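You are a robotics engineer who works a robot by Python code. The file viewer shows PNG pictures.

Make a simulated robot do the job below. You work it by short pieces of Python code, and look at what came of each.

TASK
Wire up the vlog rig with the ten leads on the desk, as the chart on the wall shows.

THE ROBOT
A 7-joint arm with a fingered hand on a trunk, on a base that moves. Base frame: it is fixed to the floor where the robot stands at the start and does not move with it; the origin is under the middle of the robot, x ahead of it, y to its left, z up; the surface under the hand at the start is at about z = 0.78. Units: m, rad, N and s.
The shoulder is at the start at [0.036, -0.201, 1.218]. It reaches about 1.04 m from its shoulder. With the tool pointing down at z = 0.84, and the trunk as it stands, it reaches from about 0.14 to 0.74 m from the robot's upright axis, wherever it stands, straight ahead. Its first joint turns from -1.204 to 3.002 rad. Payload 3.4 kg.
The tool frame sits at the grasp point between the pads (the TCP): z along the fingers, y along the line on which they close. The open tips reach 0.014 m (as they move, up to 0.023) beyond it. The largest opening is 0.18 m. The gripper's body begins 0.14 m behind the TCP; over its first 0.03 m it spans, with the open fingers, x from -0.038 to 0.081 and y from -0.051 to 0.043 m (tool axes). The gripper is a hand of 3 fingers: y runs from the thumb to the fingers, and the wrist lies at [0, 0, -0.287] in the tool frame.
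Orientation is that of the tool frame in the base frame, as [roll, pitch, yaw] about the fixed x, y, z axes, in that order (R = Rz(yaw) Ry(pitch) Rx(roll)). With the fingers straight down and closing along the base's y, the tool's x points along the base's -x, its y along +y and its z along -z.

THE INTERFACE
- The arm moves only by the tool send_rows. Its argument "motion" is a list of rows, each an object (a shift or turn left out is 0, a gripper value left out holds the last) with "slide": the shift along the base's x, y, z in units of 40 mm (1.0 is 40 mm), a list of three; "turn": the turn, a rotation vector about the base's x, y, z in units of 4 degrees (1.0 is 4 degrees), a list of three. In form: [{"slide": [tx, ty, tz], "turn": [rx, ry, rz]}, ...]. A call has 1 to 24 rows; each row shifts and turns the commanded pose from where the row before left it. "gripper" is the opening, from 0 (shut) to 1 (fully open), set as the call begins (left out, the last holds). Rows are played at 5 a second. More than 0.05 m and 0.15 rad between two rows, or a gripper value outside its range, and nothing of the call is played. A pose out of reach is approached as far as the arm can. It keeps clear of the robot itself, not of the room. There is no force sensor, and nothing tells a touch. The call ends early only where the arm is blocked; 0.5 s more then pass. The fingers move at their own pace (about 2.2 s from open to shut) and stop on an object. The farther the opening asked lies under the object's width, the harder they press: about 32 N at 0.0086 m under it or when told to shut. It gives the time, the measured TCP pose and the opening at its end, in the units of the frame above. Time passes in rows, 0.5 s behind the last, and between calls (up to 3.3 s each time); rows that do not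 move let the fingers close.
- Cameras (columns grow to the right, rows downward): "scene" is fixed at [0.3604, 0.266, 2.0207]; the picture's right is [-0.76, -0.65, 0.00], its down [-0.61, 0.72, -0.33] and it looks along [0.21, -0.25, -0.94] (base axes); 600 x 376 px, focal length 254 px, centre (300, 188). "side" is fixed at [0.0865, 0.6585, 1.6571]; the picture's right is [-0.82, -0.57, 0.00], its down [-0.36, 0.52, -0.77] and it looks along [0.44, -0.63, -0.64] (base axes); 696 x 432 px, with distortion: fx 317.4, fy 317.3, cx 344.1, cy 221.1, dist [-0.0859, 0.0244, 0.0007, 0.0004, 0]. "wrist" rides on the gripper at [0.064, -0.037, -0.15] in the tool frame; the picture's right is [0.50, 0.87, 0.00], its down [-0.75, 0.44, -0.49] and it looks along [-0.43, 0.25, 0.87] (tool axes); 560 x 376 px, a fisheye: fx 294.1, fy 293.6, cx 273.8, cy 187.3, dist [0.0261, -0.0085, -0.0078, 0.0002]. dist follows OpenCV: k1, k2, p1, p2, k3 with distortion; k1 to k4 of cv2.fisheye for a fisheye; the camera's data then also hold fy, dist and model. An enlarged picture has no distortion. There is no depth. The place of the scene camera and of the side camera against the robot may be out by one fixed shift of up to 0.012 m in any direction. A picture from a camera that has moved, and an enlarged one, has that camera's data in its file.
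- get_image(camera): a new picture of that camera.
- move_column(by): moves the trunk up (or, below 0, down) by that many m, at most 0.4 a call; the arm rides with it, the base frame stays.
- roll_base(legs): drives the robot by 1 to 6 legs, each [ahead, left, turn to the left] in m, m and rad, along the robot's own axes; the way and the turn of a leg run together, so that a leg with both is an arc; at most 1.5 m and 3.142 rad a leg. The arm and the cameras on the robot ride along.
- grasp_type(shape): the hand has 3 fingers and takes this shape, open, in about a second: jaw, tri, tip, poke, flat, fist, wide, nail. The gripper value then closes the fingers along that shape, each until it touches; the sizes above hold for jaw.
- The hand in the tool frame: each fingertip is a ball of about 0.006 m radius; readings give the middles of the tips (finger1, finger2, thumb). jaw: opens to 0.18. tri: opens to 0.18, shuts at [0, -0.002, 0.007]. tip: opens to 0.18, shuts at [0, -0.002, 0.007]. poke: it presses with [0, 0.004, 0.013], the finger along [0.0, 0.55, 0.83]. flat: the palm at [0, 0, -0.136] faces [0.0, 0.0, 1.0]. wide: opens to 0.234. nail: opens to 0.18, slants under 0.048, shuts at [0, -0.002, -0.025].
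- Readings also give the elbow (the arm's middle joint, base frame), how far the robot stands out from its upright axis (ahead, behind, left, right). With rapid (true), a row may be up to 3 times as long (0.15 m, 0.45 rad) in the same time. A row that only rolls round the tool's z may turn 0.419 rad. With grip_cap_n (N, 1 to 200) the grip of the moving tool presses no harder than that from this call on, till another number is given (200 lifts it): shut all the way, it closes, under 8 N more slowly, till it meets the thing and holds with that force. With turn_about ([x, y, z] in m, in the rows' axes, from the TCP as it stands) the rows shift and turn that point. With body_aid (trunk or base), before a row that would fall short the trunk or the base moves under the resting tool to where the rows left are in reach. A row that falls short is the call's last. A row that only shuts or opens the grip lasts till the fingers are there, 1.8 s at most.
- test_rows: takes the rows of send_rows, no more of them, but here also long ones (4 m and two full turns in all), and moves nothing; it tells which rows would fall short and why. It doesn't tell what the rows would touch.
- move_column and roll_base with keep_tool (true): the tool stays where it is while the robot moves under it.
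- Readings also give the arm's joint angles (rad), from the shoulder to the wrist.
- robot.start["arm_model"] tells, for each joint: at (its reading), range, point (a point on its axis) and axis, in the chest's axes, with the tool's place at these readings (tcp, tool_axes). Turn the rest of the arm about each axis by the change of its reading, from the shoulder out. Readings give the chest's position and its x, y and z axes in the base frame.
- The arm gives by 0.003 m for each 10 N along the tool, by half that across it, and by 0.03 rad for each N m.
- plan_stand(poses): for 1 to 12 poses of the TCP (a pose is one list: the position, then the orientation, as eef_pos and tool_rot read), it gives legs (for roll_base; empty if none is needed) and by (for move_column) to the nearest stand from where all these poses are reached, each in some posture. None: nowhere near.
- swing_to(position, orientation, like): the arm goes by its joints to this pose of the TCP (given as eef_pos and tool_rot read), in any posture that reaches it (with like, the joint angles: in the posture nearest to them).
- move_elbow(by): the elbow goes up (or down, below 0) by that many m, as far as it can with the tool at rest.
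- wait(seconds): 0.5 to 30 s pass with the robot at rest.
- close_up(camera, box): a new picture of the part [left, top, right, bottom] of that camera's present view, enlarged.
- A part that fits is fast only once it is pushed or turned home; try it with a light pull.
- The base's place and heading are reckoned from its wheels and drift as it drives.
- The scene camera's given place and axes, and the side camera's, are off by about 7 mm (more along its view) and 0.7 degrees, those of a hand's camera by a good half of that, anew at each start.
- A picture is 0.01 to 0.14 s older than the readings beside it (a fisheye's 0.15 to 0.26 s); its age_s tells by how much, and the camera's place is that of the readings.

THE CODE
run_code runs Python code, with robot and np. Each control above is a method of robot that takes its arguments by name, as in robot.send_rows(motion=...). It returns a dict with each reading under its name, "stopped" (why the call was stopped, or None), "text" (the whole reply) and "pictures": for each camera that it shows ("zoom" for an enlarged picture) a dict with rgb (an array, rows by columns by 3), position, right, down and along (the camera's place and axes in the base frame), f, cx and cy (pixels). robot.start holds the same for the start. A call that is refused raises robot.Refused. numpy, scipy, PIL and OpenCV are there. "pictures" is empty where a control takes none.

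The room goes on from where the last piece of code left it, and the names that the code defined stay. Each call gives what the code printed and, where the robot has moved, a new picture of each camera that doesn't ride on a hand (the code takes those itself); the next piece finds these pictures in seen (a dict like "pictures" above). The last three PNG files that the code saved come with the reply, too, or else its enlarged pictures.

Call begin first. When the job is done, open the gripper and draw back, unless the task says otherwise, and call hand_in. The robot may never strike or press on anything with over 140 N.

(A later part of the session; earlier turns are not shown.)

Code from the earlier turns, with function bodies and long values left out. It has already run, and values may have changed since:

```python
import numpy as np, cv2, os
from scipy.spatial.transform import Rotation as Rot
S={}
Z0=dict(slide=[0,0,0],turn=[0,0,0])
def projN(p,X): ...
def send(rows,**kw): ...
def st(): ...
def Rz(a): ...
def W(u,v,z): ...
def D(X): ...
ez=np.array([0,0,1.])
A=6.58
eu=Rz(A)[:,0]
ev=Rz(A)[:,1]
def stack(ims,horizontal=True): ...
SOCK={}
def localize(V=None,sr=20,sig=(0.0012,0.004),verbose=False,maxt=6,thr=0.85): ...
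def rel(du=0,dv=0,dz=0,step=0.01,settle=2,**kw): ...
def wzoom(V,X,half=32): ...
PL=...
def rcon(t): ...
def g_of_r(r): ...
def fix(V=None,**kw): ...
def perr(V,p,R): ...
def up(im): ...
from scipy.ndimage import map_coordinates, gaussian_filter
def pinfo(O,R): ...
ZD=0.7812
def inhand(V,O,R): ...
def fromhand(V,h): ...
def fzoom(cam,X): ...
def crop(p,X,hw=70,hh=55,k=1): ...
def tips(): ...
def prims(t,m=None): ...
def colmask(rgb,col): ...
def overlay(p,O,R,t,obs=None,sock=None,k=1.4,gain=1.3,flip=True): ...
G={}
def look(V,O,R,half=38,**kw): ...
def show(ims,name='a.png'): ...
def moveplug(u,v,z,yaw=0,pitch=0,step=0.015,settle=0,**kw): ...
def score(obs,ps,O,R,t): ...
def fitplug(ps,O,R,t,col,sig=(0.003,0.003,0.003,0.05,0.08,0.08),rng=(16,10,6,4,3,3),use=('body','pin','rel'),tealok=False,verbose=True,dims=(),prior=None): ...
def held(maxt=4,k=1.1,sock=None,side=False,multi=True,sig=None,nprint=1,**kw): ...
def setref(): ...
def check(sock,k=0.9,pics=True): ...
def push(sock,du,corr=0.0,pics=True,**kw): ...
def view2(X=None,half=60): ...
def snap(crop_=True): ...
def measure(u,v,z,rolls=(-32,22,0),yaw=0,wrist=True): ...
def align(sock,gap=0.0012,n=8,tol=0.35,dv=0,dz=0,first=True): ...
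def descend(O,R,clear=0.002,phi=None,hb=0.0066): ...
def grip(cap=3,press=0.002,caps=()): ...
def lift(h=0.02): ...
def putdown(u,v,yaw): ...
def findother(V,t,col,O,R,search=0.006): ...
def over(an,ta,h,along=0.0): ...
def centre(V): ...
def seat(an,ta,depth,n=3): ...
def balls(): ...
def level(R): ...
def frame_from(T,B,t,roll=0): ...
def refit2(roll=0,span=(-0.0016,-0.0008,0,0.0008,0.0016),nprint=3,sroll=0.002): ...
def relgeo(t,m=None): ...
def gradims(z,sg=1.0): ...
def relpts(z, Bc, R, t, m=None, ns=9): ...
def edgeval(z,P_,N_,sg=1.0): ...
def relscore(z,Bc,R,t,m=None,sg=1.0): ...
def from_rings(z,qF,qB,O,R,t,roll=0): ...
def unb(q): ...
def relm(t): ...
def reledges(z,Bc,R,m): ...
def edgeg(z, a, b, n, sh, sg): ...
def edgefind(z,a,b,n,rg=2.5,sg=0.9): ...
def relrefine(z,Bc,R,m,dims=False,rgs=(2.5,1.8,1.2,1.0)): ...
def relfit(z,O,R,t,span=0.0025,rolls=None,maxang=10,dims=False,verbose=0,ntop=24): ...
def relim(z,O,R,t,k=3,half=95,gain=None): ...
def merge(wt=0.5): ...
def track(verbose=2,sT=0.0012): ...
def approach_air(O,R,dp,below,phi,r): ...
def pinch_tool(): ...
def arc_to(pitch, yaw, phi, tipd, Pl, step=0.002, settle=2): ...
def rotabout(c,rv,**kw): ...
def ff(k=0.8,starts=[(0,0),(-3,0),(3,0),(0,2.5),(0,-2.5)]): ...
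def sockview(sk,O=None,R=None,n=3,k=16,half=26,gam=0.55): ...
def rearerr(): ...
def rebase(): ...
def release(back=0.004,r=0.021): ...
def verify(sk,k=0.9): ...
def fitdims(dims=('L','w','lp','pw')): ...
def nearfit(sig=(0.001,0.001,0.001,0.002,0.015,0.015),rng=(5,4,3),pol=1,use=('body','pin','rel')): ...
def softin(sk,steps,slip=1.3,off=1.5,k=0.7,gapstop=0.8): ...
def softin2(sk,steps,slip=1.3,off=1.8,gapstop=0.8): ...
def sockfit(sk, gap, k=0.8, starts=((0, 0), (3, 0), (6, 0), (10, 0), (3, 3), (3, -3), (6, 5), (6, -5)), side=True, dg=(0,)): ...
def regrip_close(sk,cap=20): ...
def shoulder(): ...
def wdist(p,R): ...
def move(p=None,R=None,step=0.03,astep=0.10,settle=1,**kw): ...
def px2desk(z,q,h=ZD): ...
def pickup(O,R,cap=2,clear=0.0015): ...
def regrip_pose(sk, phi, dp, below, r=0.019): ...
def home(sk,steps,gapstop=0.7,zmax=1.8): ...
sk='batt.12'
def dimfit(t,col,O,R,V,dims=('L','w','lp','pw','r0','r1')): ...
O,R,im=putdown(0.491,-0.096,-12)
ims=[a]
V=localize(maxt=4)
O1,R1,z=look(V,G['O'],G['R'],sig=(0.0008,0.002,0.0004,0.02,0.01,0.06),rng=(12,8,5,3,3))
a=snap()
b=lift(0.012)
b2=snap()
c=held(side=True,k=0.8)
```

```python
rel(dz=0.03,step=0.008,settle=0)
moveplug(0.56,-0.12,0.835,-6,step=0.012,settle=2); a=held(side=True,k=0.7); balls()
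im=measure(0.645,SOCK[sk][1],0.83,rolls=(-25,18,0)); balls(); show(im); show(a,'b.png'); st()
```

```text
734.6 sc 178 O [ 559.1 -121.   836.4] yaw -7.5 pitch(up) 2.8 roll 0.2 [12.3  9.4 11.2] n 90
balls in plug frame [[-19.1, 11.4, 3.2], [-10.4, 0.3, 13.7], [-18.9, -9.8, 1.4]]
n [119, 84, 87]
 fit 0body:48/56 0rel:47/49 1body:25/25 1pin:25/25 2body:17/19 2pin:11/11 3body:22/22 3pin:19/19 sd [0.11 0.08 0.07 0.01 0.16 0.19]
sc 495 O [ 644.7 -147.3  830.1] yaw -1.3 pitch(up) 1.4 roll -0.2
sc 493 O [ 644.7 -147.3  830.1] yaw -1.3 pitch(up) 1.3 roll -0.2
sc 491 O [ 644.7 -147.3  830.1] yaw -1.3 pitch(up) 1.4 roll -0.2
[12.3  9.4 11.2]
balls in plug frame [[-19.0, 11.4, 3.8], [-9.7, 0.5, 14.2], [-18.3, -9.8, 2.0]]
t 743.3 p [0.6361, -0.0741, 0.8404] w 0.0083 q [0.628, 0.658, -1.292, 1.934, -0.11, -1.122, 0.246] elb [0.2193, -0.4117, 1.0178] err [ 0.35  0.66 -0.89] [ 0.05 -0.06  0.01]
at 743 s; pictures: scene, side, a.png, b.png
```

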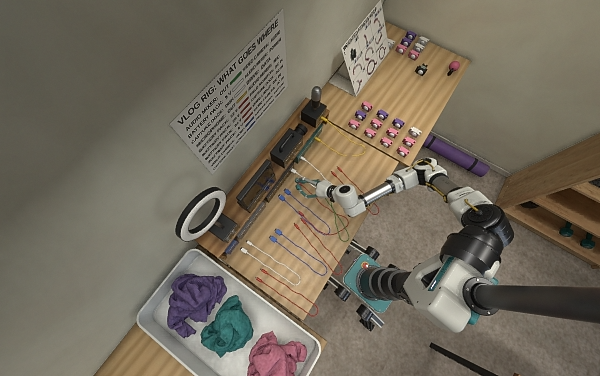

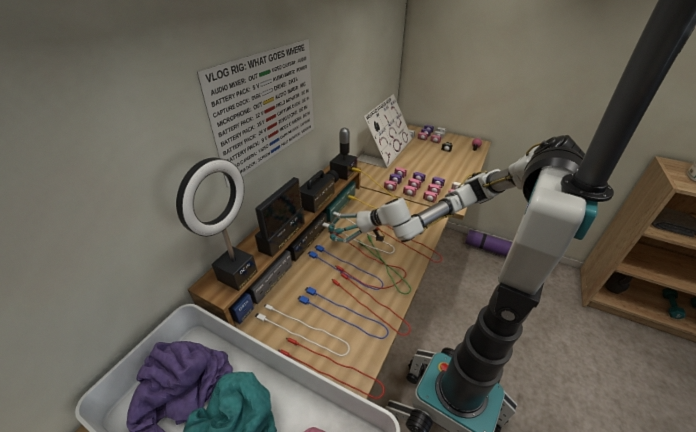

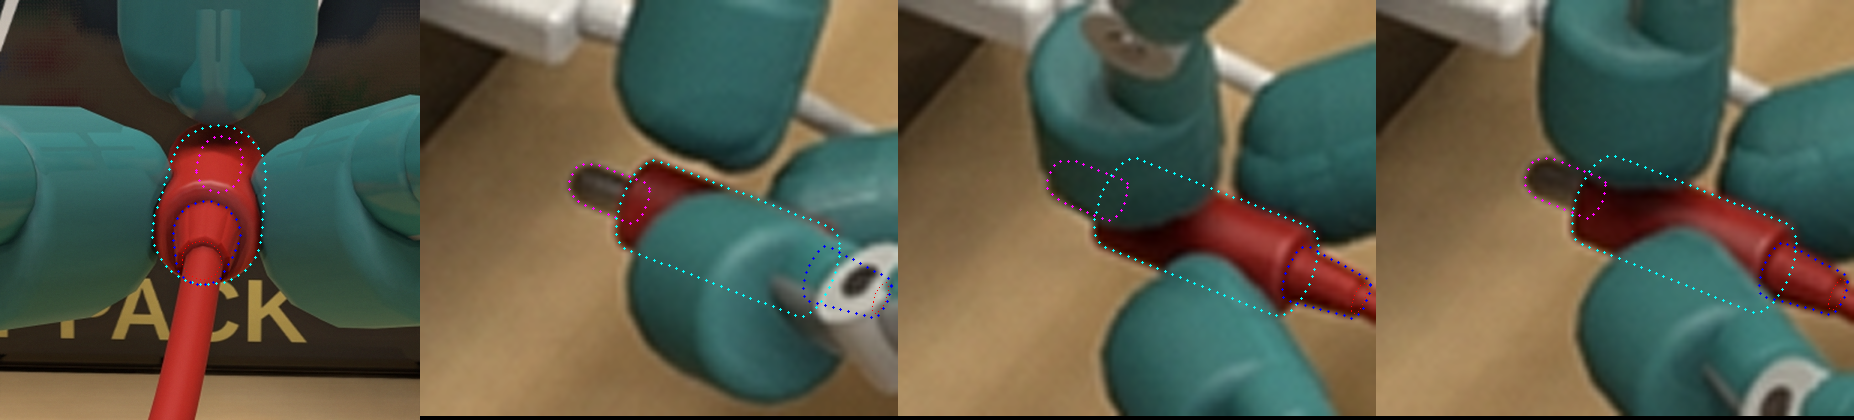

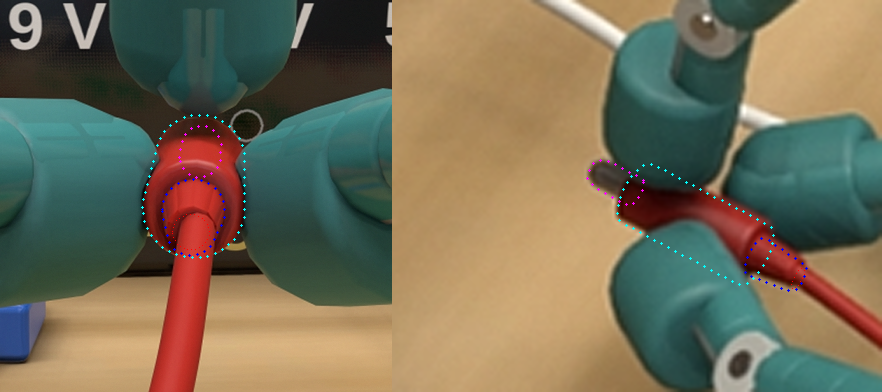

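```python
align(sk,gap=0.0015,n=3,tol=0.5); check(sk); O1,R1=nearfit(); G['H']=inhand(G['V'],O1,R1); setref(); G['roff']=np.zeros(3); check(sk,pics=False); balls()
s0=sockview(sk,O1,R1,half=30,k=10)
ims=softin(sk,[0.0012]*3+[0.0015]*2,slip=0.9,off=1.2); show(np.vstack(ims[-2:])); show(s0,'b.png')
```

```text
745.6 tip [-12.53   0.46  -0.35] gap 21.5 ypr 0.2 0.4 0.1 rear shift left 0.01 up 0.06 (0.99) [12.3  9.4 11.2] n 56
747.1 tip [-5.12 -0.85  0.42] gap 14.1 ypr -0.3 -0.1 -0.1 rear shift left 0.00 up 0.01 (0.99) [12.3  9.4 11.2] n 54
748.0 tip [-2.14 -0.05 -0.18] gap 11.1 ypr -0.3 -0.1 -0.1 rear shift left -0.00 up 0.01 (0.99) [12.3  9.4 11.2] n 53
748.0 tip [-2.14 -0.05 -0.18] gap 11.1 ypr -0.3 -0.1 -0.1 rear shift left -0.00 up 0.01 (0.99) [12.3  9.4 11.2] n 53
 fit 0body:47/61 0rel:33/36 1body:21/22 1pin:16/16 sd [0.2  0.08 0.09 0.01 0.18 0.21]
O [ 693.4 -147.1  816.3] yaw 0.1 pitch(up) 0.1 roll -0.1 tip [-1.79  0.17 -0.16]
748.0 tip [-1.79  0.17 -0.16] gap 10.8 ypr 0.1 0.1 -0.1 rear shift left 0.00 up 0.00 (0.99) [12.3  9.4 11.2] n 53
balls in plug frame [[-19.2, 11.4, 4.0], [-10.0, 0.4, 14.2], [-18.7, -9.8, 2.1]]
748.9 tip [-0.15  0.53  0.38] gap 9.1 ypr 0.1 0.1 -0.1 rear shift left 0.00 up -0.02 (0.99) [12.3  9.4 11.2] n 51
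   GAP 9.7 rear off axis v 0.44 z 0.48  (moved in hand [-0.55 -0.03  0.19]) sc 133
750.0 tip [ 0.95 -0.2  -0.17] gap 8.0 ypr 0.0 0.2 -0.1 rear shift left -0.03 up -0.47 (0.99) [12.3  9.4 11.2] n 50
   GAP 8.9 rear off axis v -0.28 z -0.45  (moved in hand [-0.82 -0.08 -0.18]) sc 126
751.2 tip [1.23 0.11 0.29] gap 7.8 ypr 0.1 0.1 -0.1 rear shift left 0.04 up -0.36 (0.99) [12.3  9.4 11.2] n 54
   GAP 9.2 rear off axis v -0.02 z 0.35  (moved in hand [-1.41 -0.07  0.13]) sc 118
  stop
at 751 s; pictures: scene, side, a.png, b.png
```

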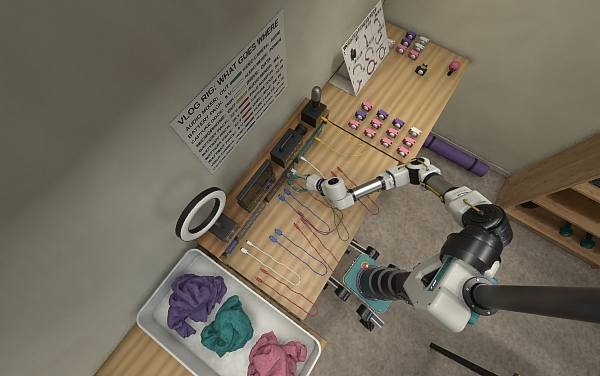

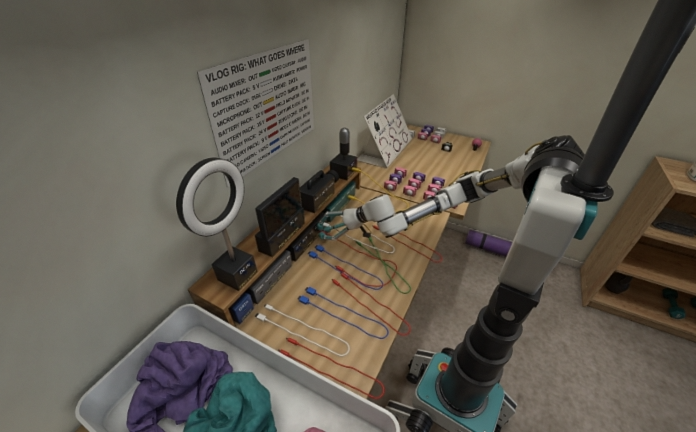

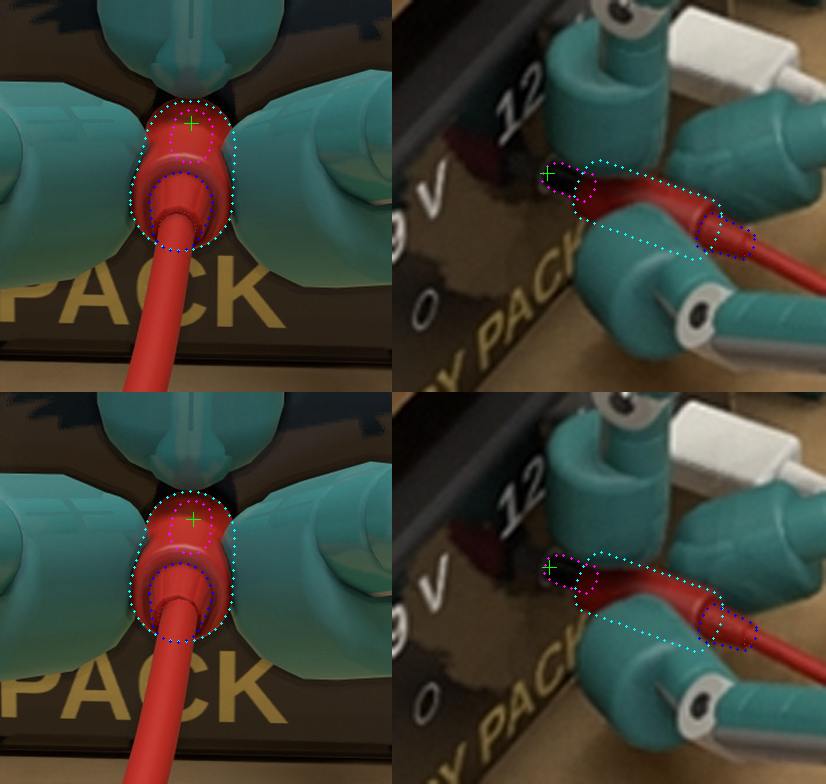

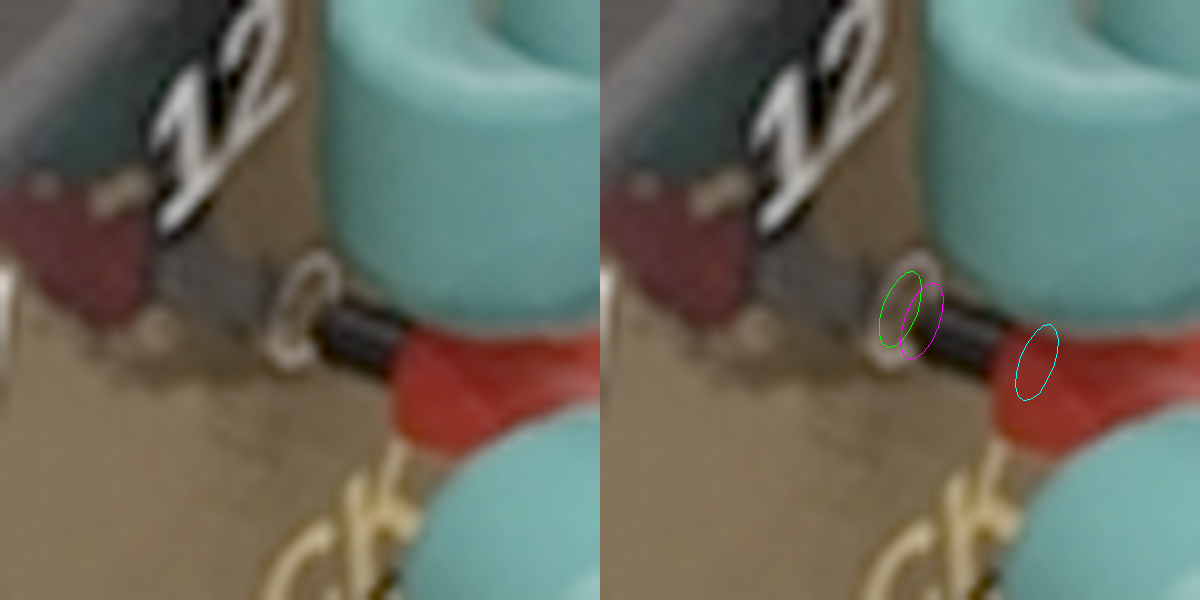

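```python
check(sk); a=sockview(sk,G['O'],G['R'],half=30,k=10)
zs=G['zs']; b=overlay(zs,G['O'],G['R'],'dc',k=8,flip=False,gain=1.8)
show(a); show(b,'b.png')
```

```text
751.2 tip [1.23 0.11 0.29] gap 7.8 ypr 0.1 0.1 -0.1 rear shift left 0.04 up -0.36 (0.99) [12.3  9.4 11.2] n 54
at 751 s; pictures: a.png, b.png
```

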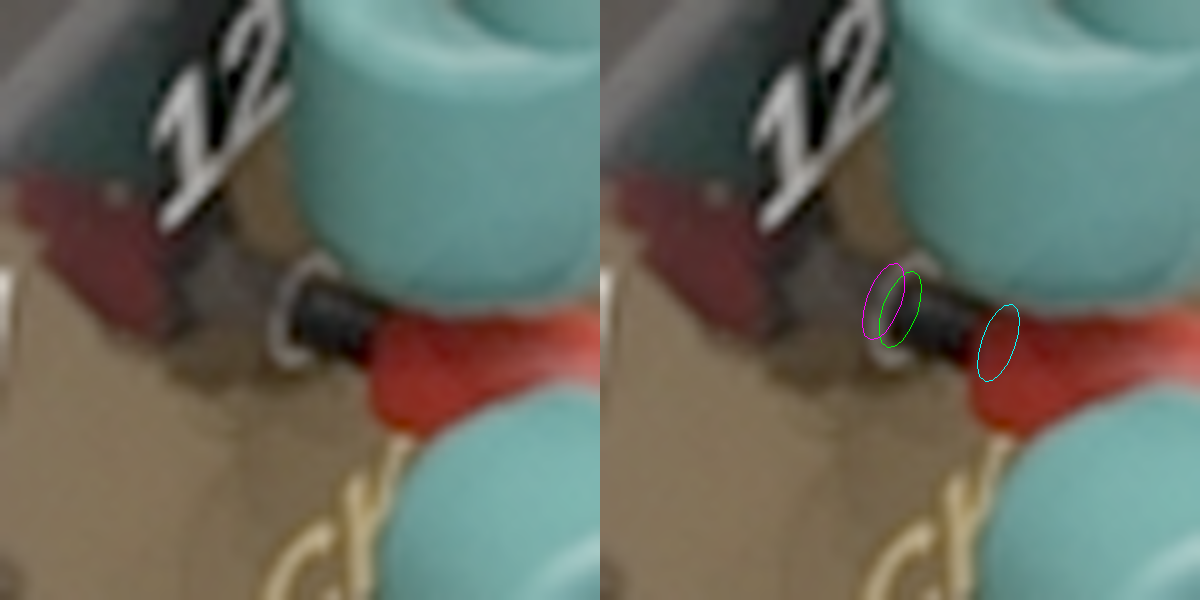

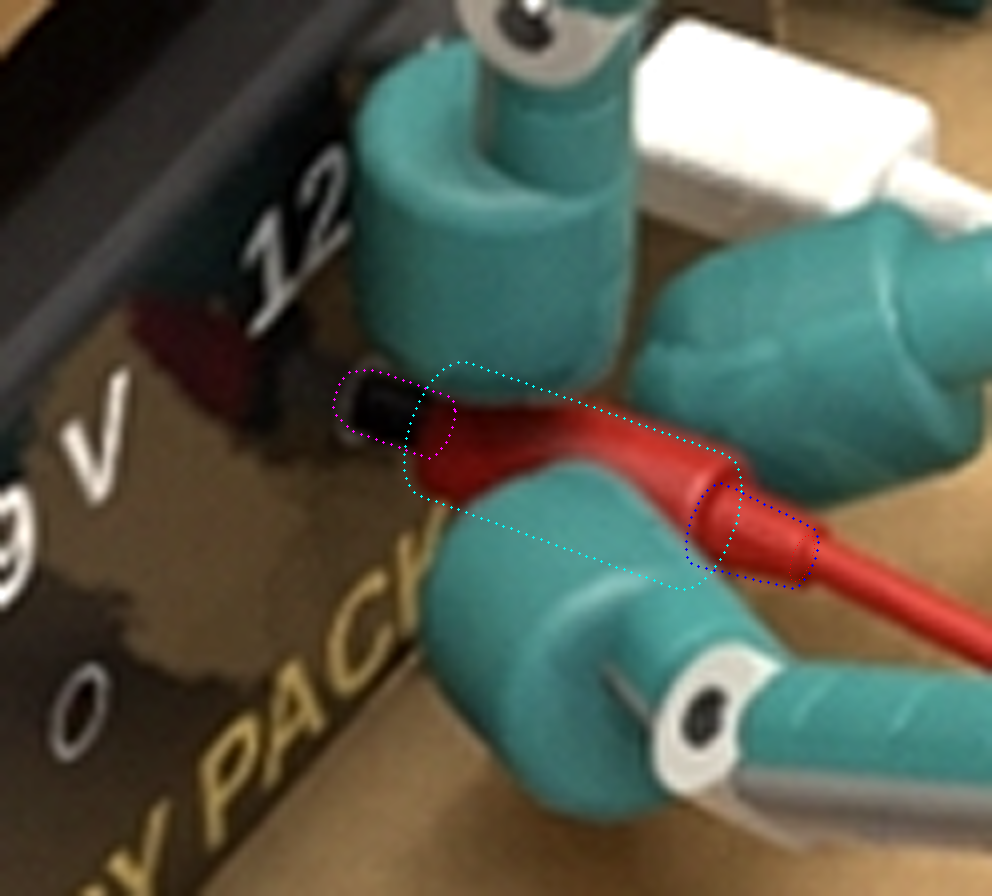

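```python
def sideimg():
    X=W(*SOCK[sk])-eu*0.025; return crop(fzoom('side',X),X,90,70)
def side_ref(O,R):
    t=G['t']; m=PL[t]; p=sideimg(); B=O-R[:,0]*m['L']; k=4
    im=cv2.resize(p['rgb'],None,fx=k,fy=k,interpolation=cv2.INTER_CUBIC); f=lambda X:(projN(p,X)+0.5)*k-0.5
    pr=prims(t); pts=np.vstack([pr['rel'],pr['body'][pr['body'][:,0]<-m['L']/2],pr['body'][pr['body'][:,0]<-m['L']/2]+[0.002,0,0]]); mk=np.zeros(im.shape[:2],np.uint8)
    cv2.fillConvexPoly(mk,cv2.convexHull(np.round(f(O+pts@R.T)).astype(np.int32)),1); mk=cv2.dilate(mk,np.ones((7,7),np.uint8))
    mk&=cv2.dilate(colmask(im,G['col']).astype(np.uint8),np.ones((5,5),np.uint8))
    ys,xs=np.where(mk); G['sref']=dict(p=p,im=im.astype(np.float32),xs=xs,ys=ys,B=B.copy(),J=np.stack([f(B+e*0.001)[0]-f(B)[0] for e in (eu,ev,ez)],1),gap=(SOCK[sk][0]-D(O)[0])*1000,last=0.0)
def side_trk(dv=0,dz=0):
    r=G['sref']; p=sideimg(); im=cv2.resize(p['rgb'],None,fx=4,fy=4,interpolation=cv2.INTER_CUBIC).astype(np.float32); a=r['im'][r['ys'],r['xs']]; a=a-a.mean(0); best=[]
    J=r['J']; ju=J[:,0]; n=np.array([-ju[1],ju[0]])/np.linalg.norm(ju); off=(projN(p,r['B'])[0]-projN(r['p'],r['B'])[0])*4
    for du in np.arange(r['last']-2.5,r['last']+5,0.1):
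        for s in np.arange(-14,14.1,1):
            sh=ju*du+n*s+off; b=cv2.remap(im,(r['xs']+sh[0]).astype(np.float32)[None],(r['ys']+sh[1]).astype(np.float32)[None],cv2.INTER_LINEAR)[0]; b=b-b.mean(0)
            best.append(((a*b).sum()/np.sqrt((a*a).sum()*(b*b).sum()+1e-9),du,s))
    c,du,s=max(best); sh=ju*du+n*s-J[:,1]*dv; du2,dz2=np.linalg.solve(J[:,[0,2]],sh); r['last']=du
    print('   SIDE gap %.1f (moved %.1f, z %.1f) ncc %.2f'%(r['gap']-du2,du2,dz2,c)); G['sgap']=r['gap']-du2; return G['sgap']
O,R=G['O']-eu*0.001,G['R']; side_ref(O,R); side_trk()
for i in range(2):
    push(sk,0.0012,corr=0.6,pics=False); side_trk()
show(check(sk))
```

```text
SIDE gap 8.8 (moved 0.0, z 0.0) ncc 1.00
752.1 tip [ 2.68 -0.49 -0.23] gap 6.3 ypr 0.1 0.1 -0.1 rear shift left -0.33 up -1.82 (0.98) [12.5  9.4 11.2] n 54
   SIDE gap 8.9 (moved -0.1, z -2.1) ncc 0.92
753.2 tip [4.7  0.19 0.79] gap 4.3 ypr 0.1 0.1 -0.1 rear shift left -1.12 up -16.62 (0.72) [11.1 12.3 10.9] n 53
   SIDE gap 8.9 (moved -0.2, z -1.7) ncc 0.22
753.2 tip [4.69 0.19 0.8 ] gap 4.3 ypr 0.1 0.1 -0.1 rear shift left -1.12 up -16.69 (0.73) [11.1 12.3 10.9] n 53
at 753 s; pictures: scene, side, a.png
```

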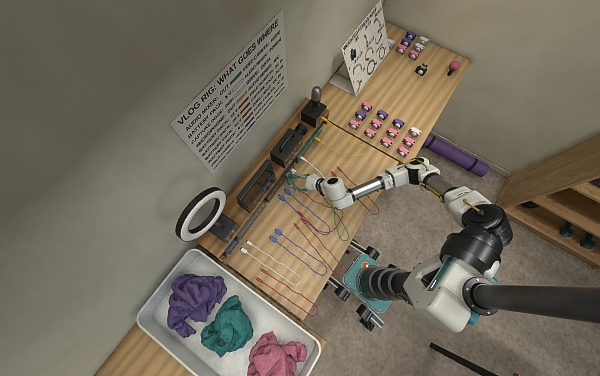

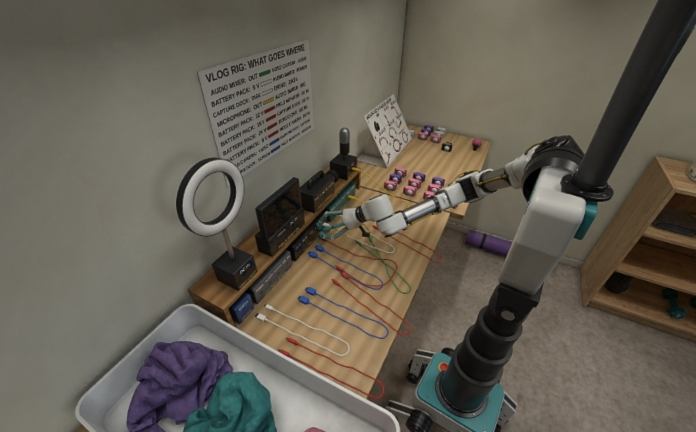

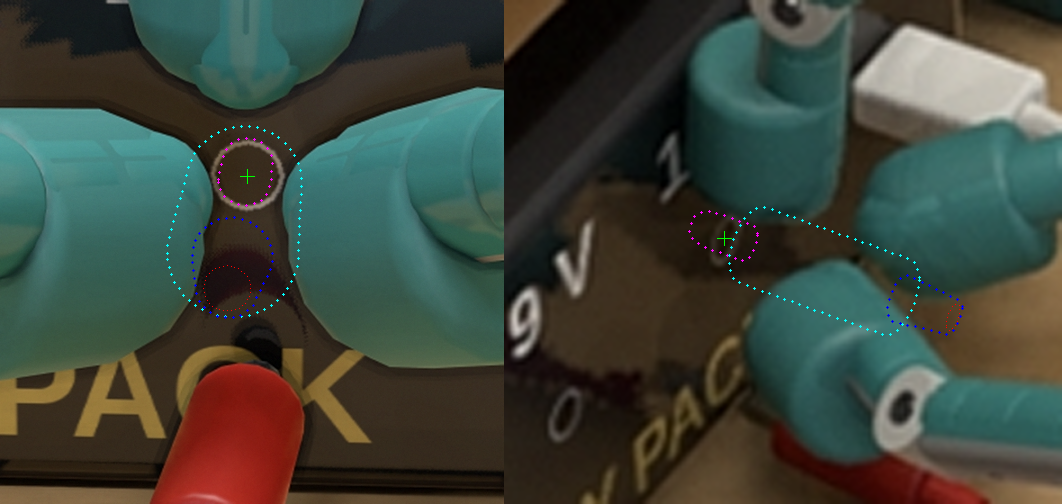

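```python
send([Z0],gripper=g_of_r(0.021),grip_cap_n=3); rel(du=-0.015,dz=0.004)
V=fix(maxt=4); X=W(0.685,-0.147,0.795)
z=wzoom(V,X,50); zs=crop(fzoom('side',X),X,70,60)
show([up(z['rgb']),cv2.resize(zs['rgb'],None,fx=4.6,fy=4.6,interpolation=cv2.INTER_CUBIC)])
```

```text
at 755 s; pictures: scene, side, a.png
```

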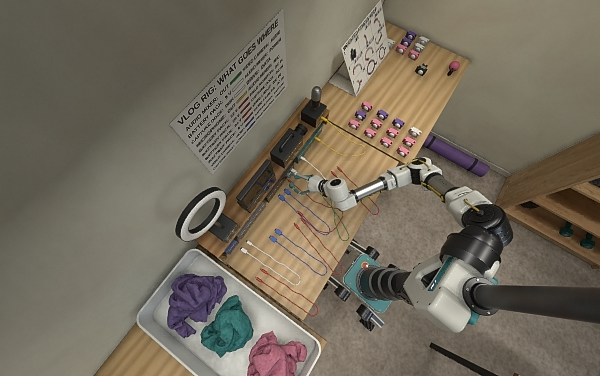

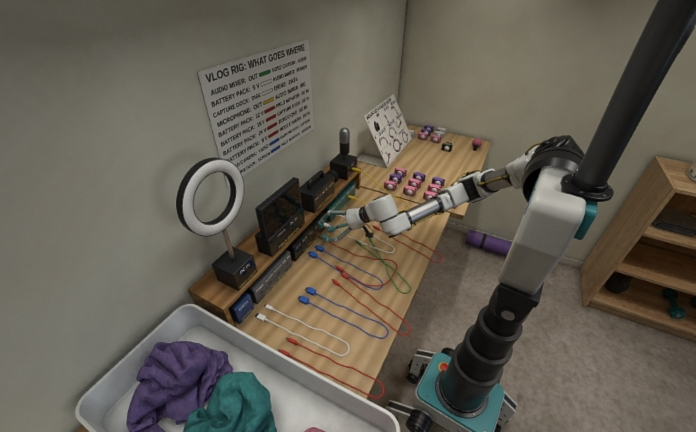

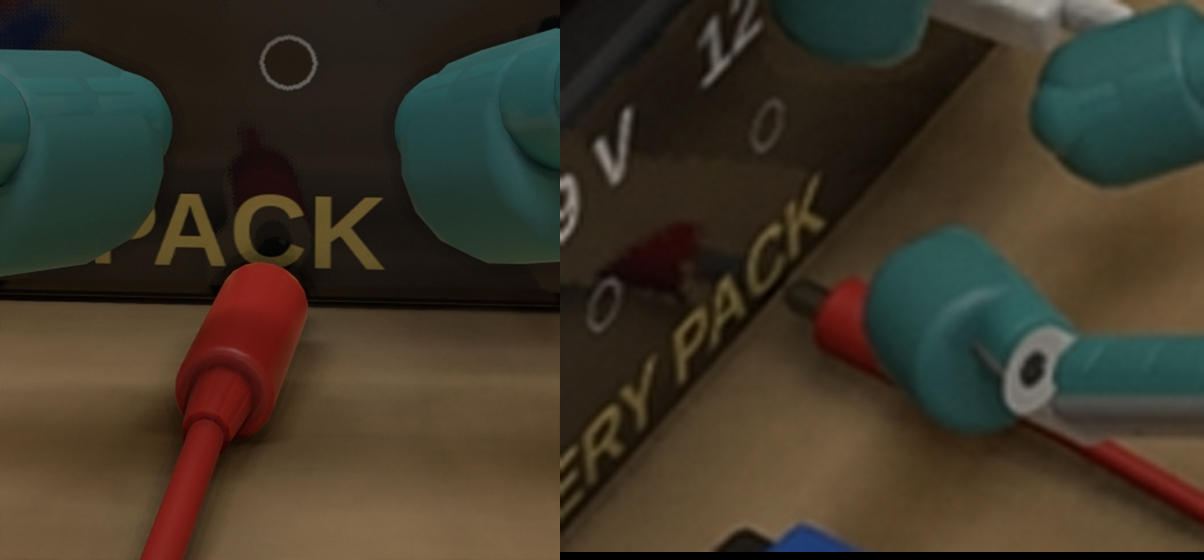

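```python
def widefit(O,R,V,starts,k=0.9,half=45):
    t=G['t']; z=wzoom(V,O-R[:,0]*0.014,half); zs=crop(fzoom('side',O),O-R[:,0]*0.008,56,50); ps=[z,zs]; res=[]
    for du,dv,dz,dp_,dy in starts:
        R_=Rz(dy)@R@Rot.from_euler('y',-dp_,degrees=True).as_matrix()
        try:
            O1,R1,obs=fitplug(ps,O+W(du,dv,dz)-W(0,0,0),R_,t,G['col'],sig=(0.004,0.004,0.004,0.08,0.2,0.2),rng=(24,16,10,6,4,3,3),verbose=False); res.append((score(obs,ps,O1,R1,t),O1,R1))
        except Exception as e: pass
    res.sort(key=lambda a:-a[0]); sc,O,R=res[0]; G['O'],G['R'],G['V']=O,R,V
    for s,o,r in res[:2]: print('sc %d'%s,pinfo(o,r),'tip',(D(o+r[:,0]*PL[t]['lp'])*1000).round(1),'rear',(D(o-r[:,0]*PL[t]['L'])*1000).round(1))
    return stack([overlay(z,O,R,t,k=k,gain=1.0 if G['col']=='white' else 1.4),overlay(zs,O,R,t,k=5.6*k,flip=False)])
O=W(0.692,-0.145,0.792); R=Rz(A-15)@Rot.from_euler('y',-12,degrees=True).as_matrix()
show(widefit(O,R,V,[(a,0,c,p,y) for a in (-0.004,0,0.003) for c,p in ((0,0),(-0.004,-10),(0.003,8)) for y in (-5,5)]))
```

```text
sc 264 O [ 691.9 -144.7  787. ] yaw -7.1 pitch(up) 0.4 roll -0.3 tip [ 700.8 -145.8  787.1] rear [ 665.9 -141.4  786.8]
sc 262 O [ 691.9 -144.7  787. ] yaw -7.2 pitch(up) 0.5 roll -2.3 tip [ 700.9 -145.8  787.1] rear [ 665.9 -141.4  786.8]
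at 755 s; pictures: a.png
```

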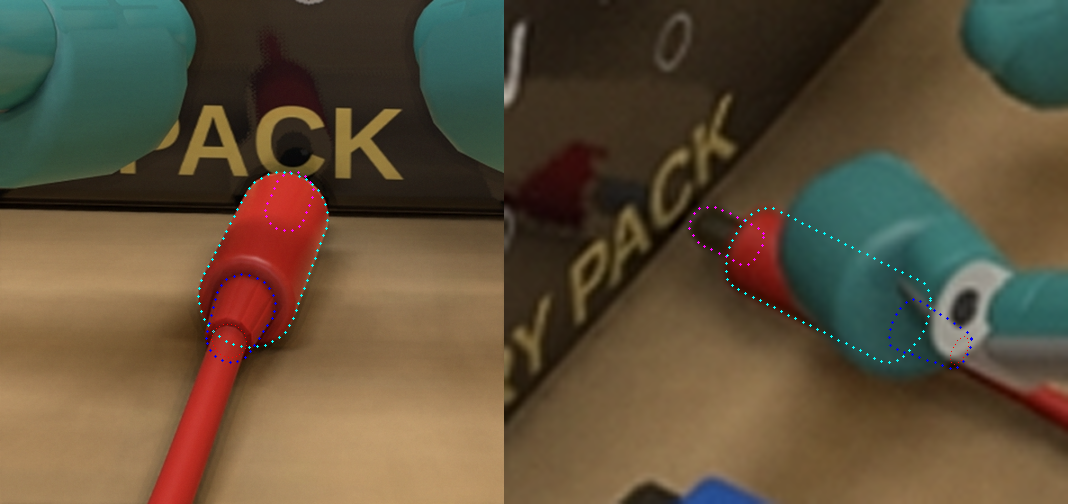

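```python
def pinch(O,R,r=None,cap=4,clear=0.0015):
    t=G['t']; a=descend(O,R,clear=clear); r=r or rcon(t)-0.0028
    send([Z0],gripper=g_of_r(r),grip_cap_n=cap); last=None
    for i in range(8):
        send([Z0]*2); cur=tips()
        if last is not None and i>2 and np.abs(cur-last).max()<0.05: break
        last=cur
    V=localize(maxt=4); O1,R1,z=look(V,G['O'],G['R'],sig=(0.0008,0.002,0.0004,0.02,0.01,0.06),rng=(12,8,5,3,3)); G['H']=inhand(V,O1,R1); G['O'],G['R'],G['V']=O1,R1,V; balls(); print(tips(),perr(V,G['pg'],G['Rg'])[0])
    b=overlay(z,O1,R1,t,k=0.8,gain=1.0 if G['col']=='white' else 1.4)
    rel(dz=0.003,step=0.001,settle=0); rel(dz=0.012,step=0.004,settle=2); c=held(side=True,k=0.8); balls()
    return stack([a,b,c])
def findcord(V,col,u0,u1,v0,half=0.016):
    X=W((u0+u1)/2,v0,ZD+0.002); z=wzoom(V,X,60); zs=crop(fzoom('side',X),X,80,70); out=[]; ims=[]
    us=np.arange(u0,u1+1e-6,0.001); vs=v0+np.arange(-half,half,0.0001); U,Vv=np.meshgrid(us,vs,indexing='ij'); P_=W(0,0,ZD+0.002)+U[...,None]*eu+Vv[...,None]*ev
    for p in (z,zs):
        q=projN(p,P_.reshape(-1,3)); mk=map_coordinates(colmask(p['rgb'],col).astype(float),[q[:,1],q[:,0]],order=1).reshape(U.shape); pts=[]
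        for i,u in enumerate(us):
            j=np.where(mk[i]>0.5)[0]
            if len(j) and 0.003<(j.max()-j.min())*0.0001<0.0075 and len(j)>0.8*(j.max()-j.min()): pts.append((u,vs[j].mean()))
        pts=np.array(pts)
        if len(pts)>8:
            c=np.polyfit(pts[:,0]-(u0+u1)/2,pts[:,1],1); out.append(c); print(' cord v %.2f yaw %.1f n %d u %.0f..%.0f rms %.2f'%(c[1]*1000,np.degrees(c[0]),len(pts),pts[0,0]*1000,pts[-1,0]*1000,1000*np.std(pts[:,1]-np.polyval(c,pts[:,0]-(u0+u1)/2))))
        else: out.append(None); print(' cord not found')
    return out,stack([up(z['rgb']),cv2.resize(zs['rgb'],None,fx=4,fy=4)])
O,R=G['O'],level(G['R'])
a=pinch(O,R); show(a)
rel(dz=0.022,step=0.008,settle=0); moveplug(0.605,-0.078,ZD+0.034,-9,step=0.012,settle=3); V=fix(maxt=4)
c,im=findcord(V,'blue',0.570,0.605,-0.077); show(im,'b.png')
```

```text
servo [-2.97  0.77  0.87] [0.15 0.37 0.42] 41
 servo [-0.26 -0.7  -1.19] [-0.12  0.06 -0.25] 42
 servo [ 0.51  0.47 -0.17] [ 0.17 -0.27 -0.18] 40
 down (array([ 0.59, -0.64, -0.07]), array([-0.07,  0.06,  0.29])) [14.9 16.  14.6]
 fit 0body:103/104 0rel:39/46 sd [0.45 0.07 0.07 0.01 0.15 0.11]
O [ 691.6 -144.9  787. ] yaw -7.2 pitch(up) 0.3 roll 0.0
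 fit 0body:27/32 0rel:30/41 sd [0.57 0.16 0.16 0.01 0.3  0.32]
balls in plug frame [[-17.5, 10.6, 1.8], [-11.8, 0.2, 13.8], [-18.7, -10.0, 1.5]]
[11.7  8.7 11.2] [ 0.69 -0.54 -1.25]
765.5 sc 165 O [ 691.3 -146.5  802.8] yaw -10.9 pitch(up) 0.8 roll 0.0 [11.7  8.7 11.2] n 43
balls in plug frame [[-18.4, 11.1, 1.9], [-11.7, 1.2, 13.8], [-18.1, -9.5, 1.6]]
 cord v -77.16 yaw -6.5 n 36 u 570..605 rms 0.08
 cord not found
at 769 s; pictures: scene, side, a.png, b.png
```

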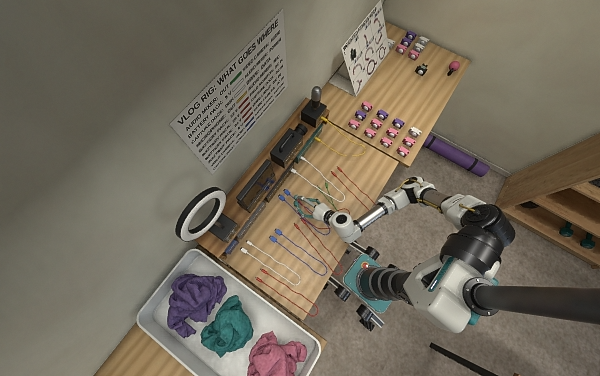

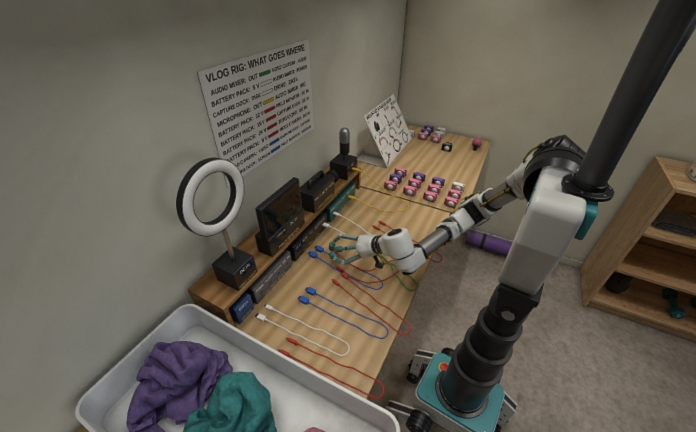

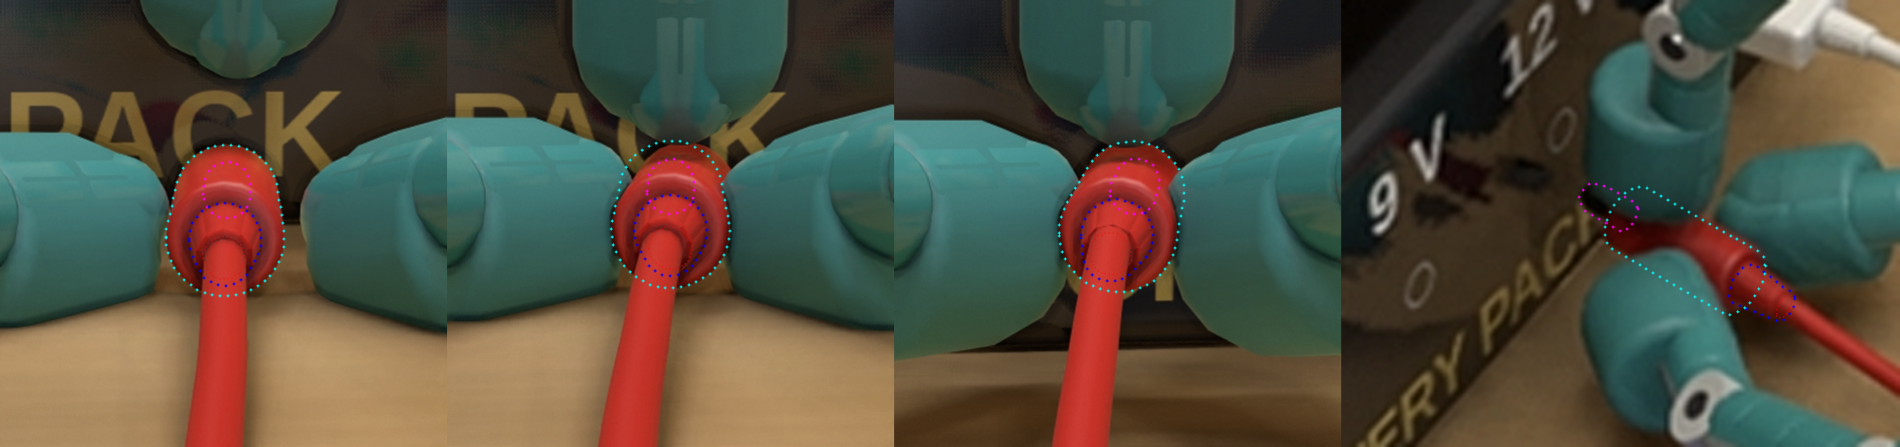

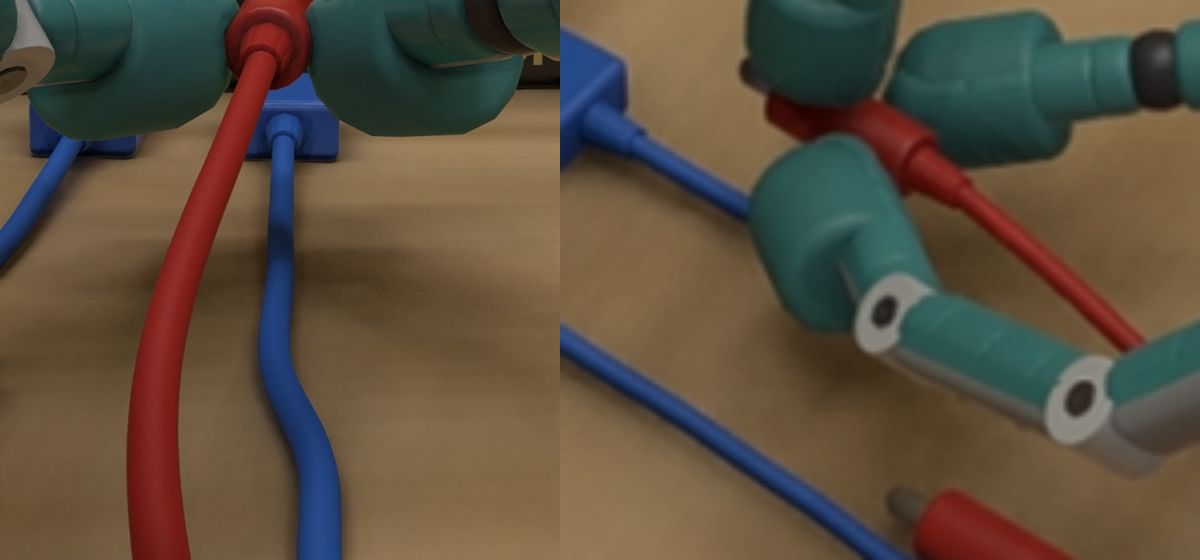

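```python
def cordseat(c,uc,uf,press=0.006,n=3):
    t=G['t']; yaw=np.degrees(np.arctan(c[0])); v=c[1]+c[0]*(uf-uc); z=ZD+0.004+PL[t]['h']/2
    moveplug(uf,v,z+0.006,yaw,step=0.006,settle=3); a=held(side=True,k=0.7)
    for i in range(3):
        moveplug(uf,v,z+0.0015,yaw,step=0.003,settle=3); V=fix(maxt=3); O,R=fromhand(V,G['H']); P_=D(O-R[:,0]*PL[t]['dp']); e=P_[1]-(c[1]+c[0]*(P_[0]-uc)); print('  off cord %.2f  h %.2f'%(e*1000,(P_[2]-z)*1000))
        if abs(e)<0.0005: break
    z0=P_[2]; ims=[snap()]
    for i in range(n):
        rel(dz=-(press+(z0-z))/n,step=0.001,settle=2); V=localize(maxt=3); O,R=fromhand(V,G['H']); P_=D(O-R[:,0]*PL[t]['dp']); print('  hand sank %.2f off cord %.2f'%((z-P_[2])*1000,(P_[1]-(c[1]+c[0]*(P_[0]-uc)))*1000)); ims.append(snap())
    G['H']=inhand(V,O+ez*(z-P_[2]),R)
    return stack(ims)
show(cordseat(c[0],0.5875,0.610)); show(view2(),'b.png')
```

```text
770.9 sc 182 O [610.  -79.5 796.6] yaw -7.1 pitch(up) -0.1 roll 0.2 [11.7  8.7 11.2] n 89
  off cord 0.58  h 1.56
  off cord -0.06  h 1.38
772.9 sides [11.7 11.2] top 8.7 z [6.7 5.  5.9] 0.014
  hand sank -0.40 off cord -0.35
774.0 sides [11.7 11.2] top 8.7 z [6.7 5.  5.9] 0.014
  hand sank 2.32 off cord -0.31
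775.1 sides [11.6 11. ] top 8.7 z [6.5 5.  4.9] 0.0139
  hand sank 3.51 off cord 0.41
776.8 sides [11.4 11. ] top 8.7 z [6.4 5.  4.9] 0.0132
at 777 s; pictures: scene, side, a.png, b.png
```

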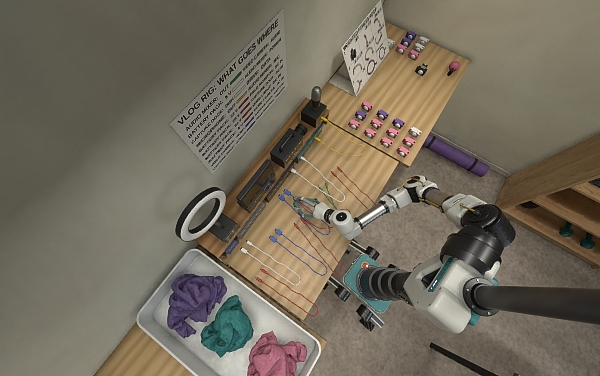

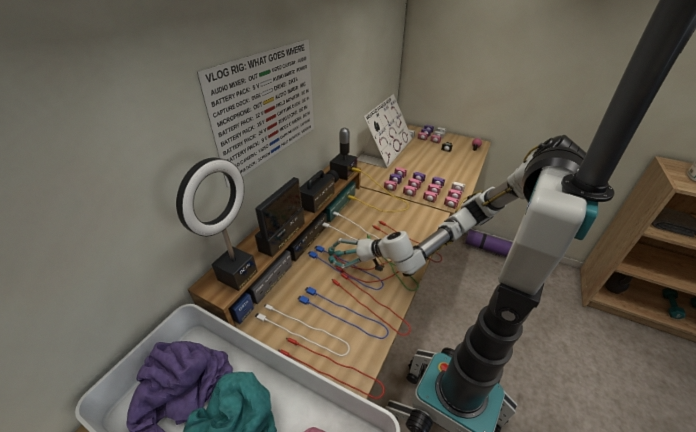

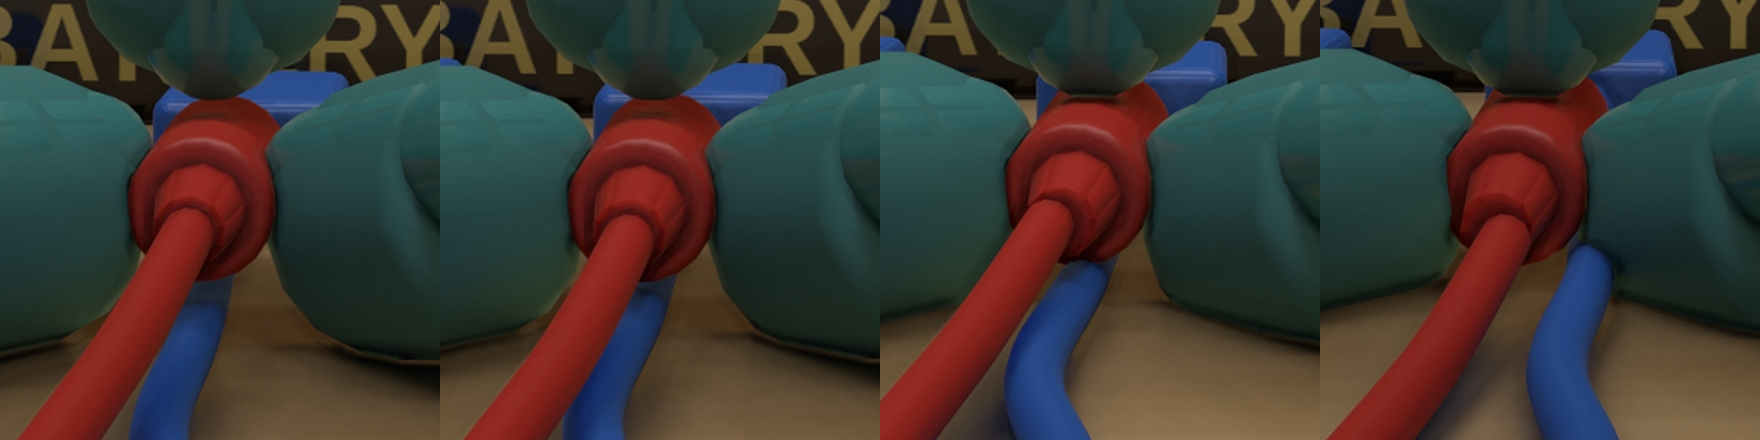

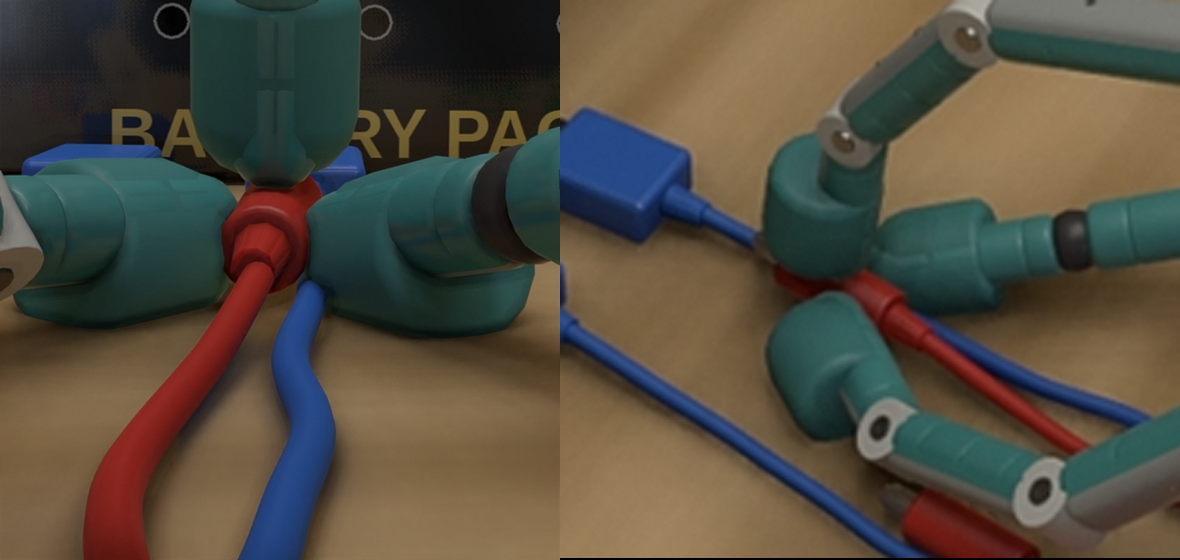

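```python
rel(dz=0.004,step=0.001,settle=0); rel(dz=0.022,step=0.006,settle=3); a=held(side=True,k=0.7); balls(); V=G['V']
c,im=findcord(V,'blue',0.575,0.610,-0.080); show([a,im])
```

```text
779.8 sc 114 O [610.1 -80.  812.1] yaw -10.6 pitch(up) -2.4 roll -0.3 [11.4  7.6 10.7] n 88
balls in plug frame [[-19.2, 10.7, 2.5], [-12.6, 0.6, 10.9], [-17.5, -9.6, -0.7]]
 cord v -83.49 yaw -8.9 n 36 u 575..610 rms 0.06
 cord not found
at 780 s; pictures: scene, side, a.png
```

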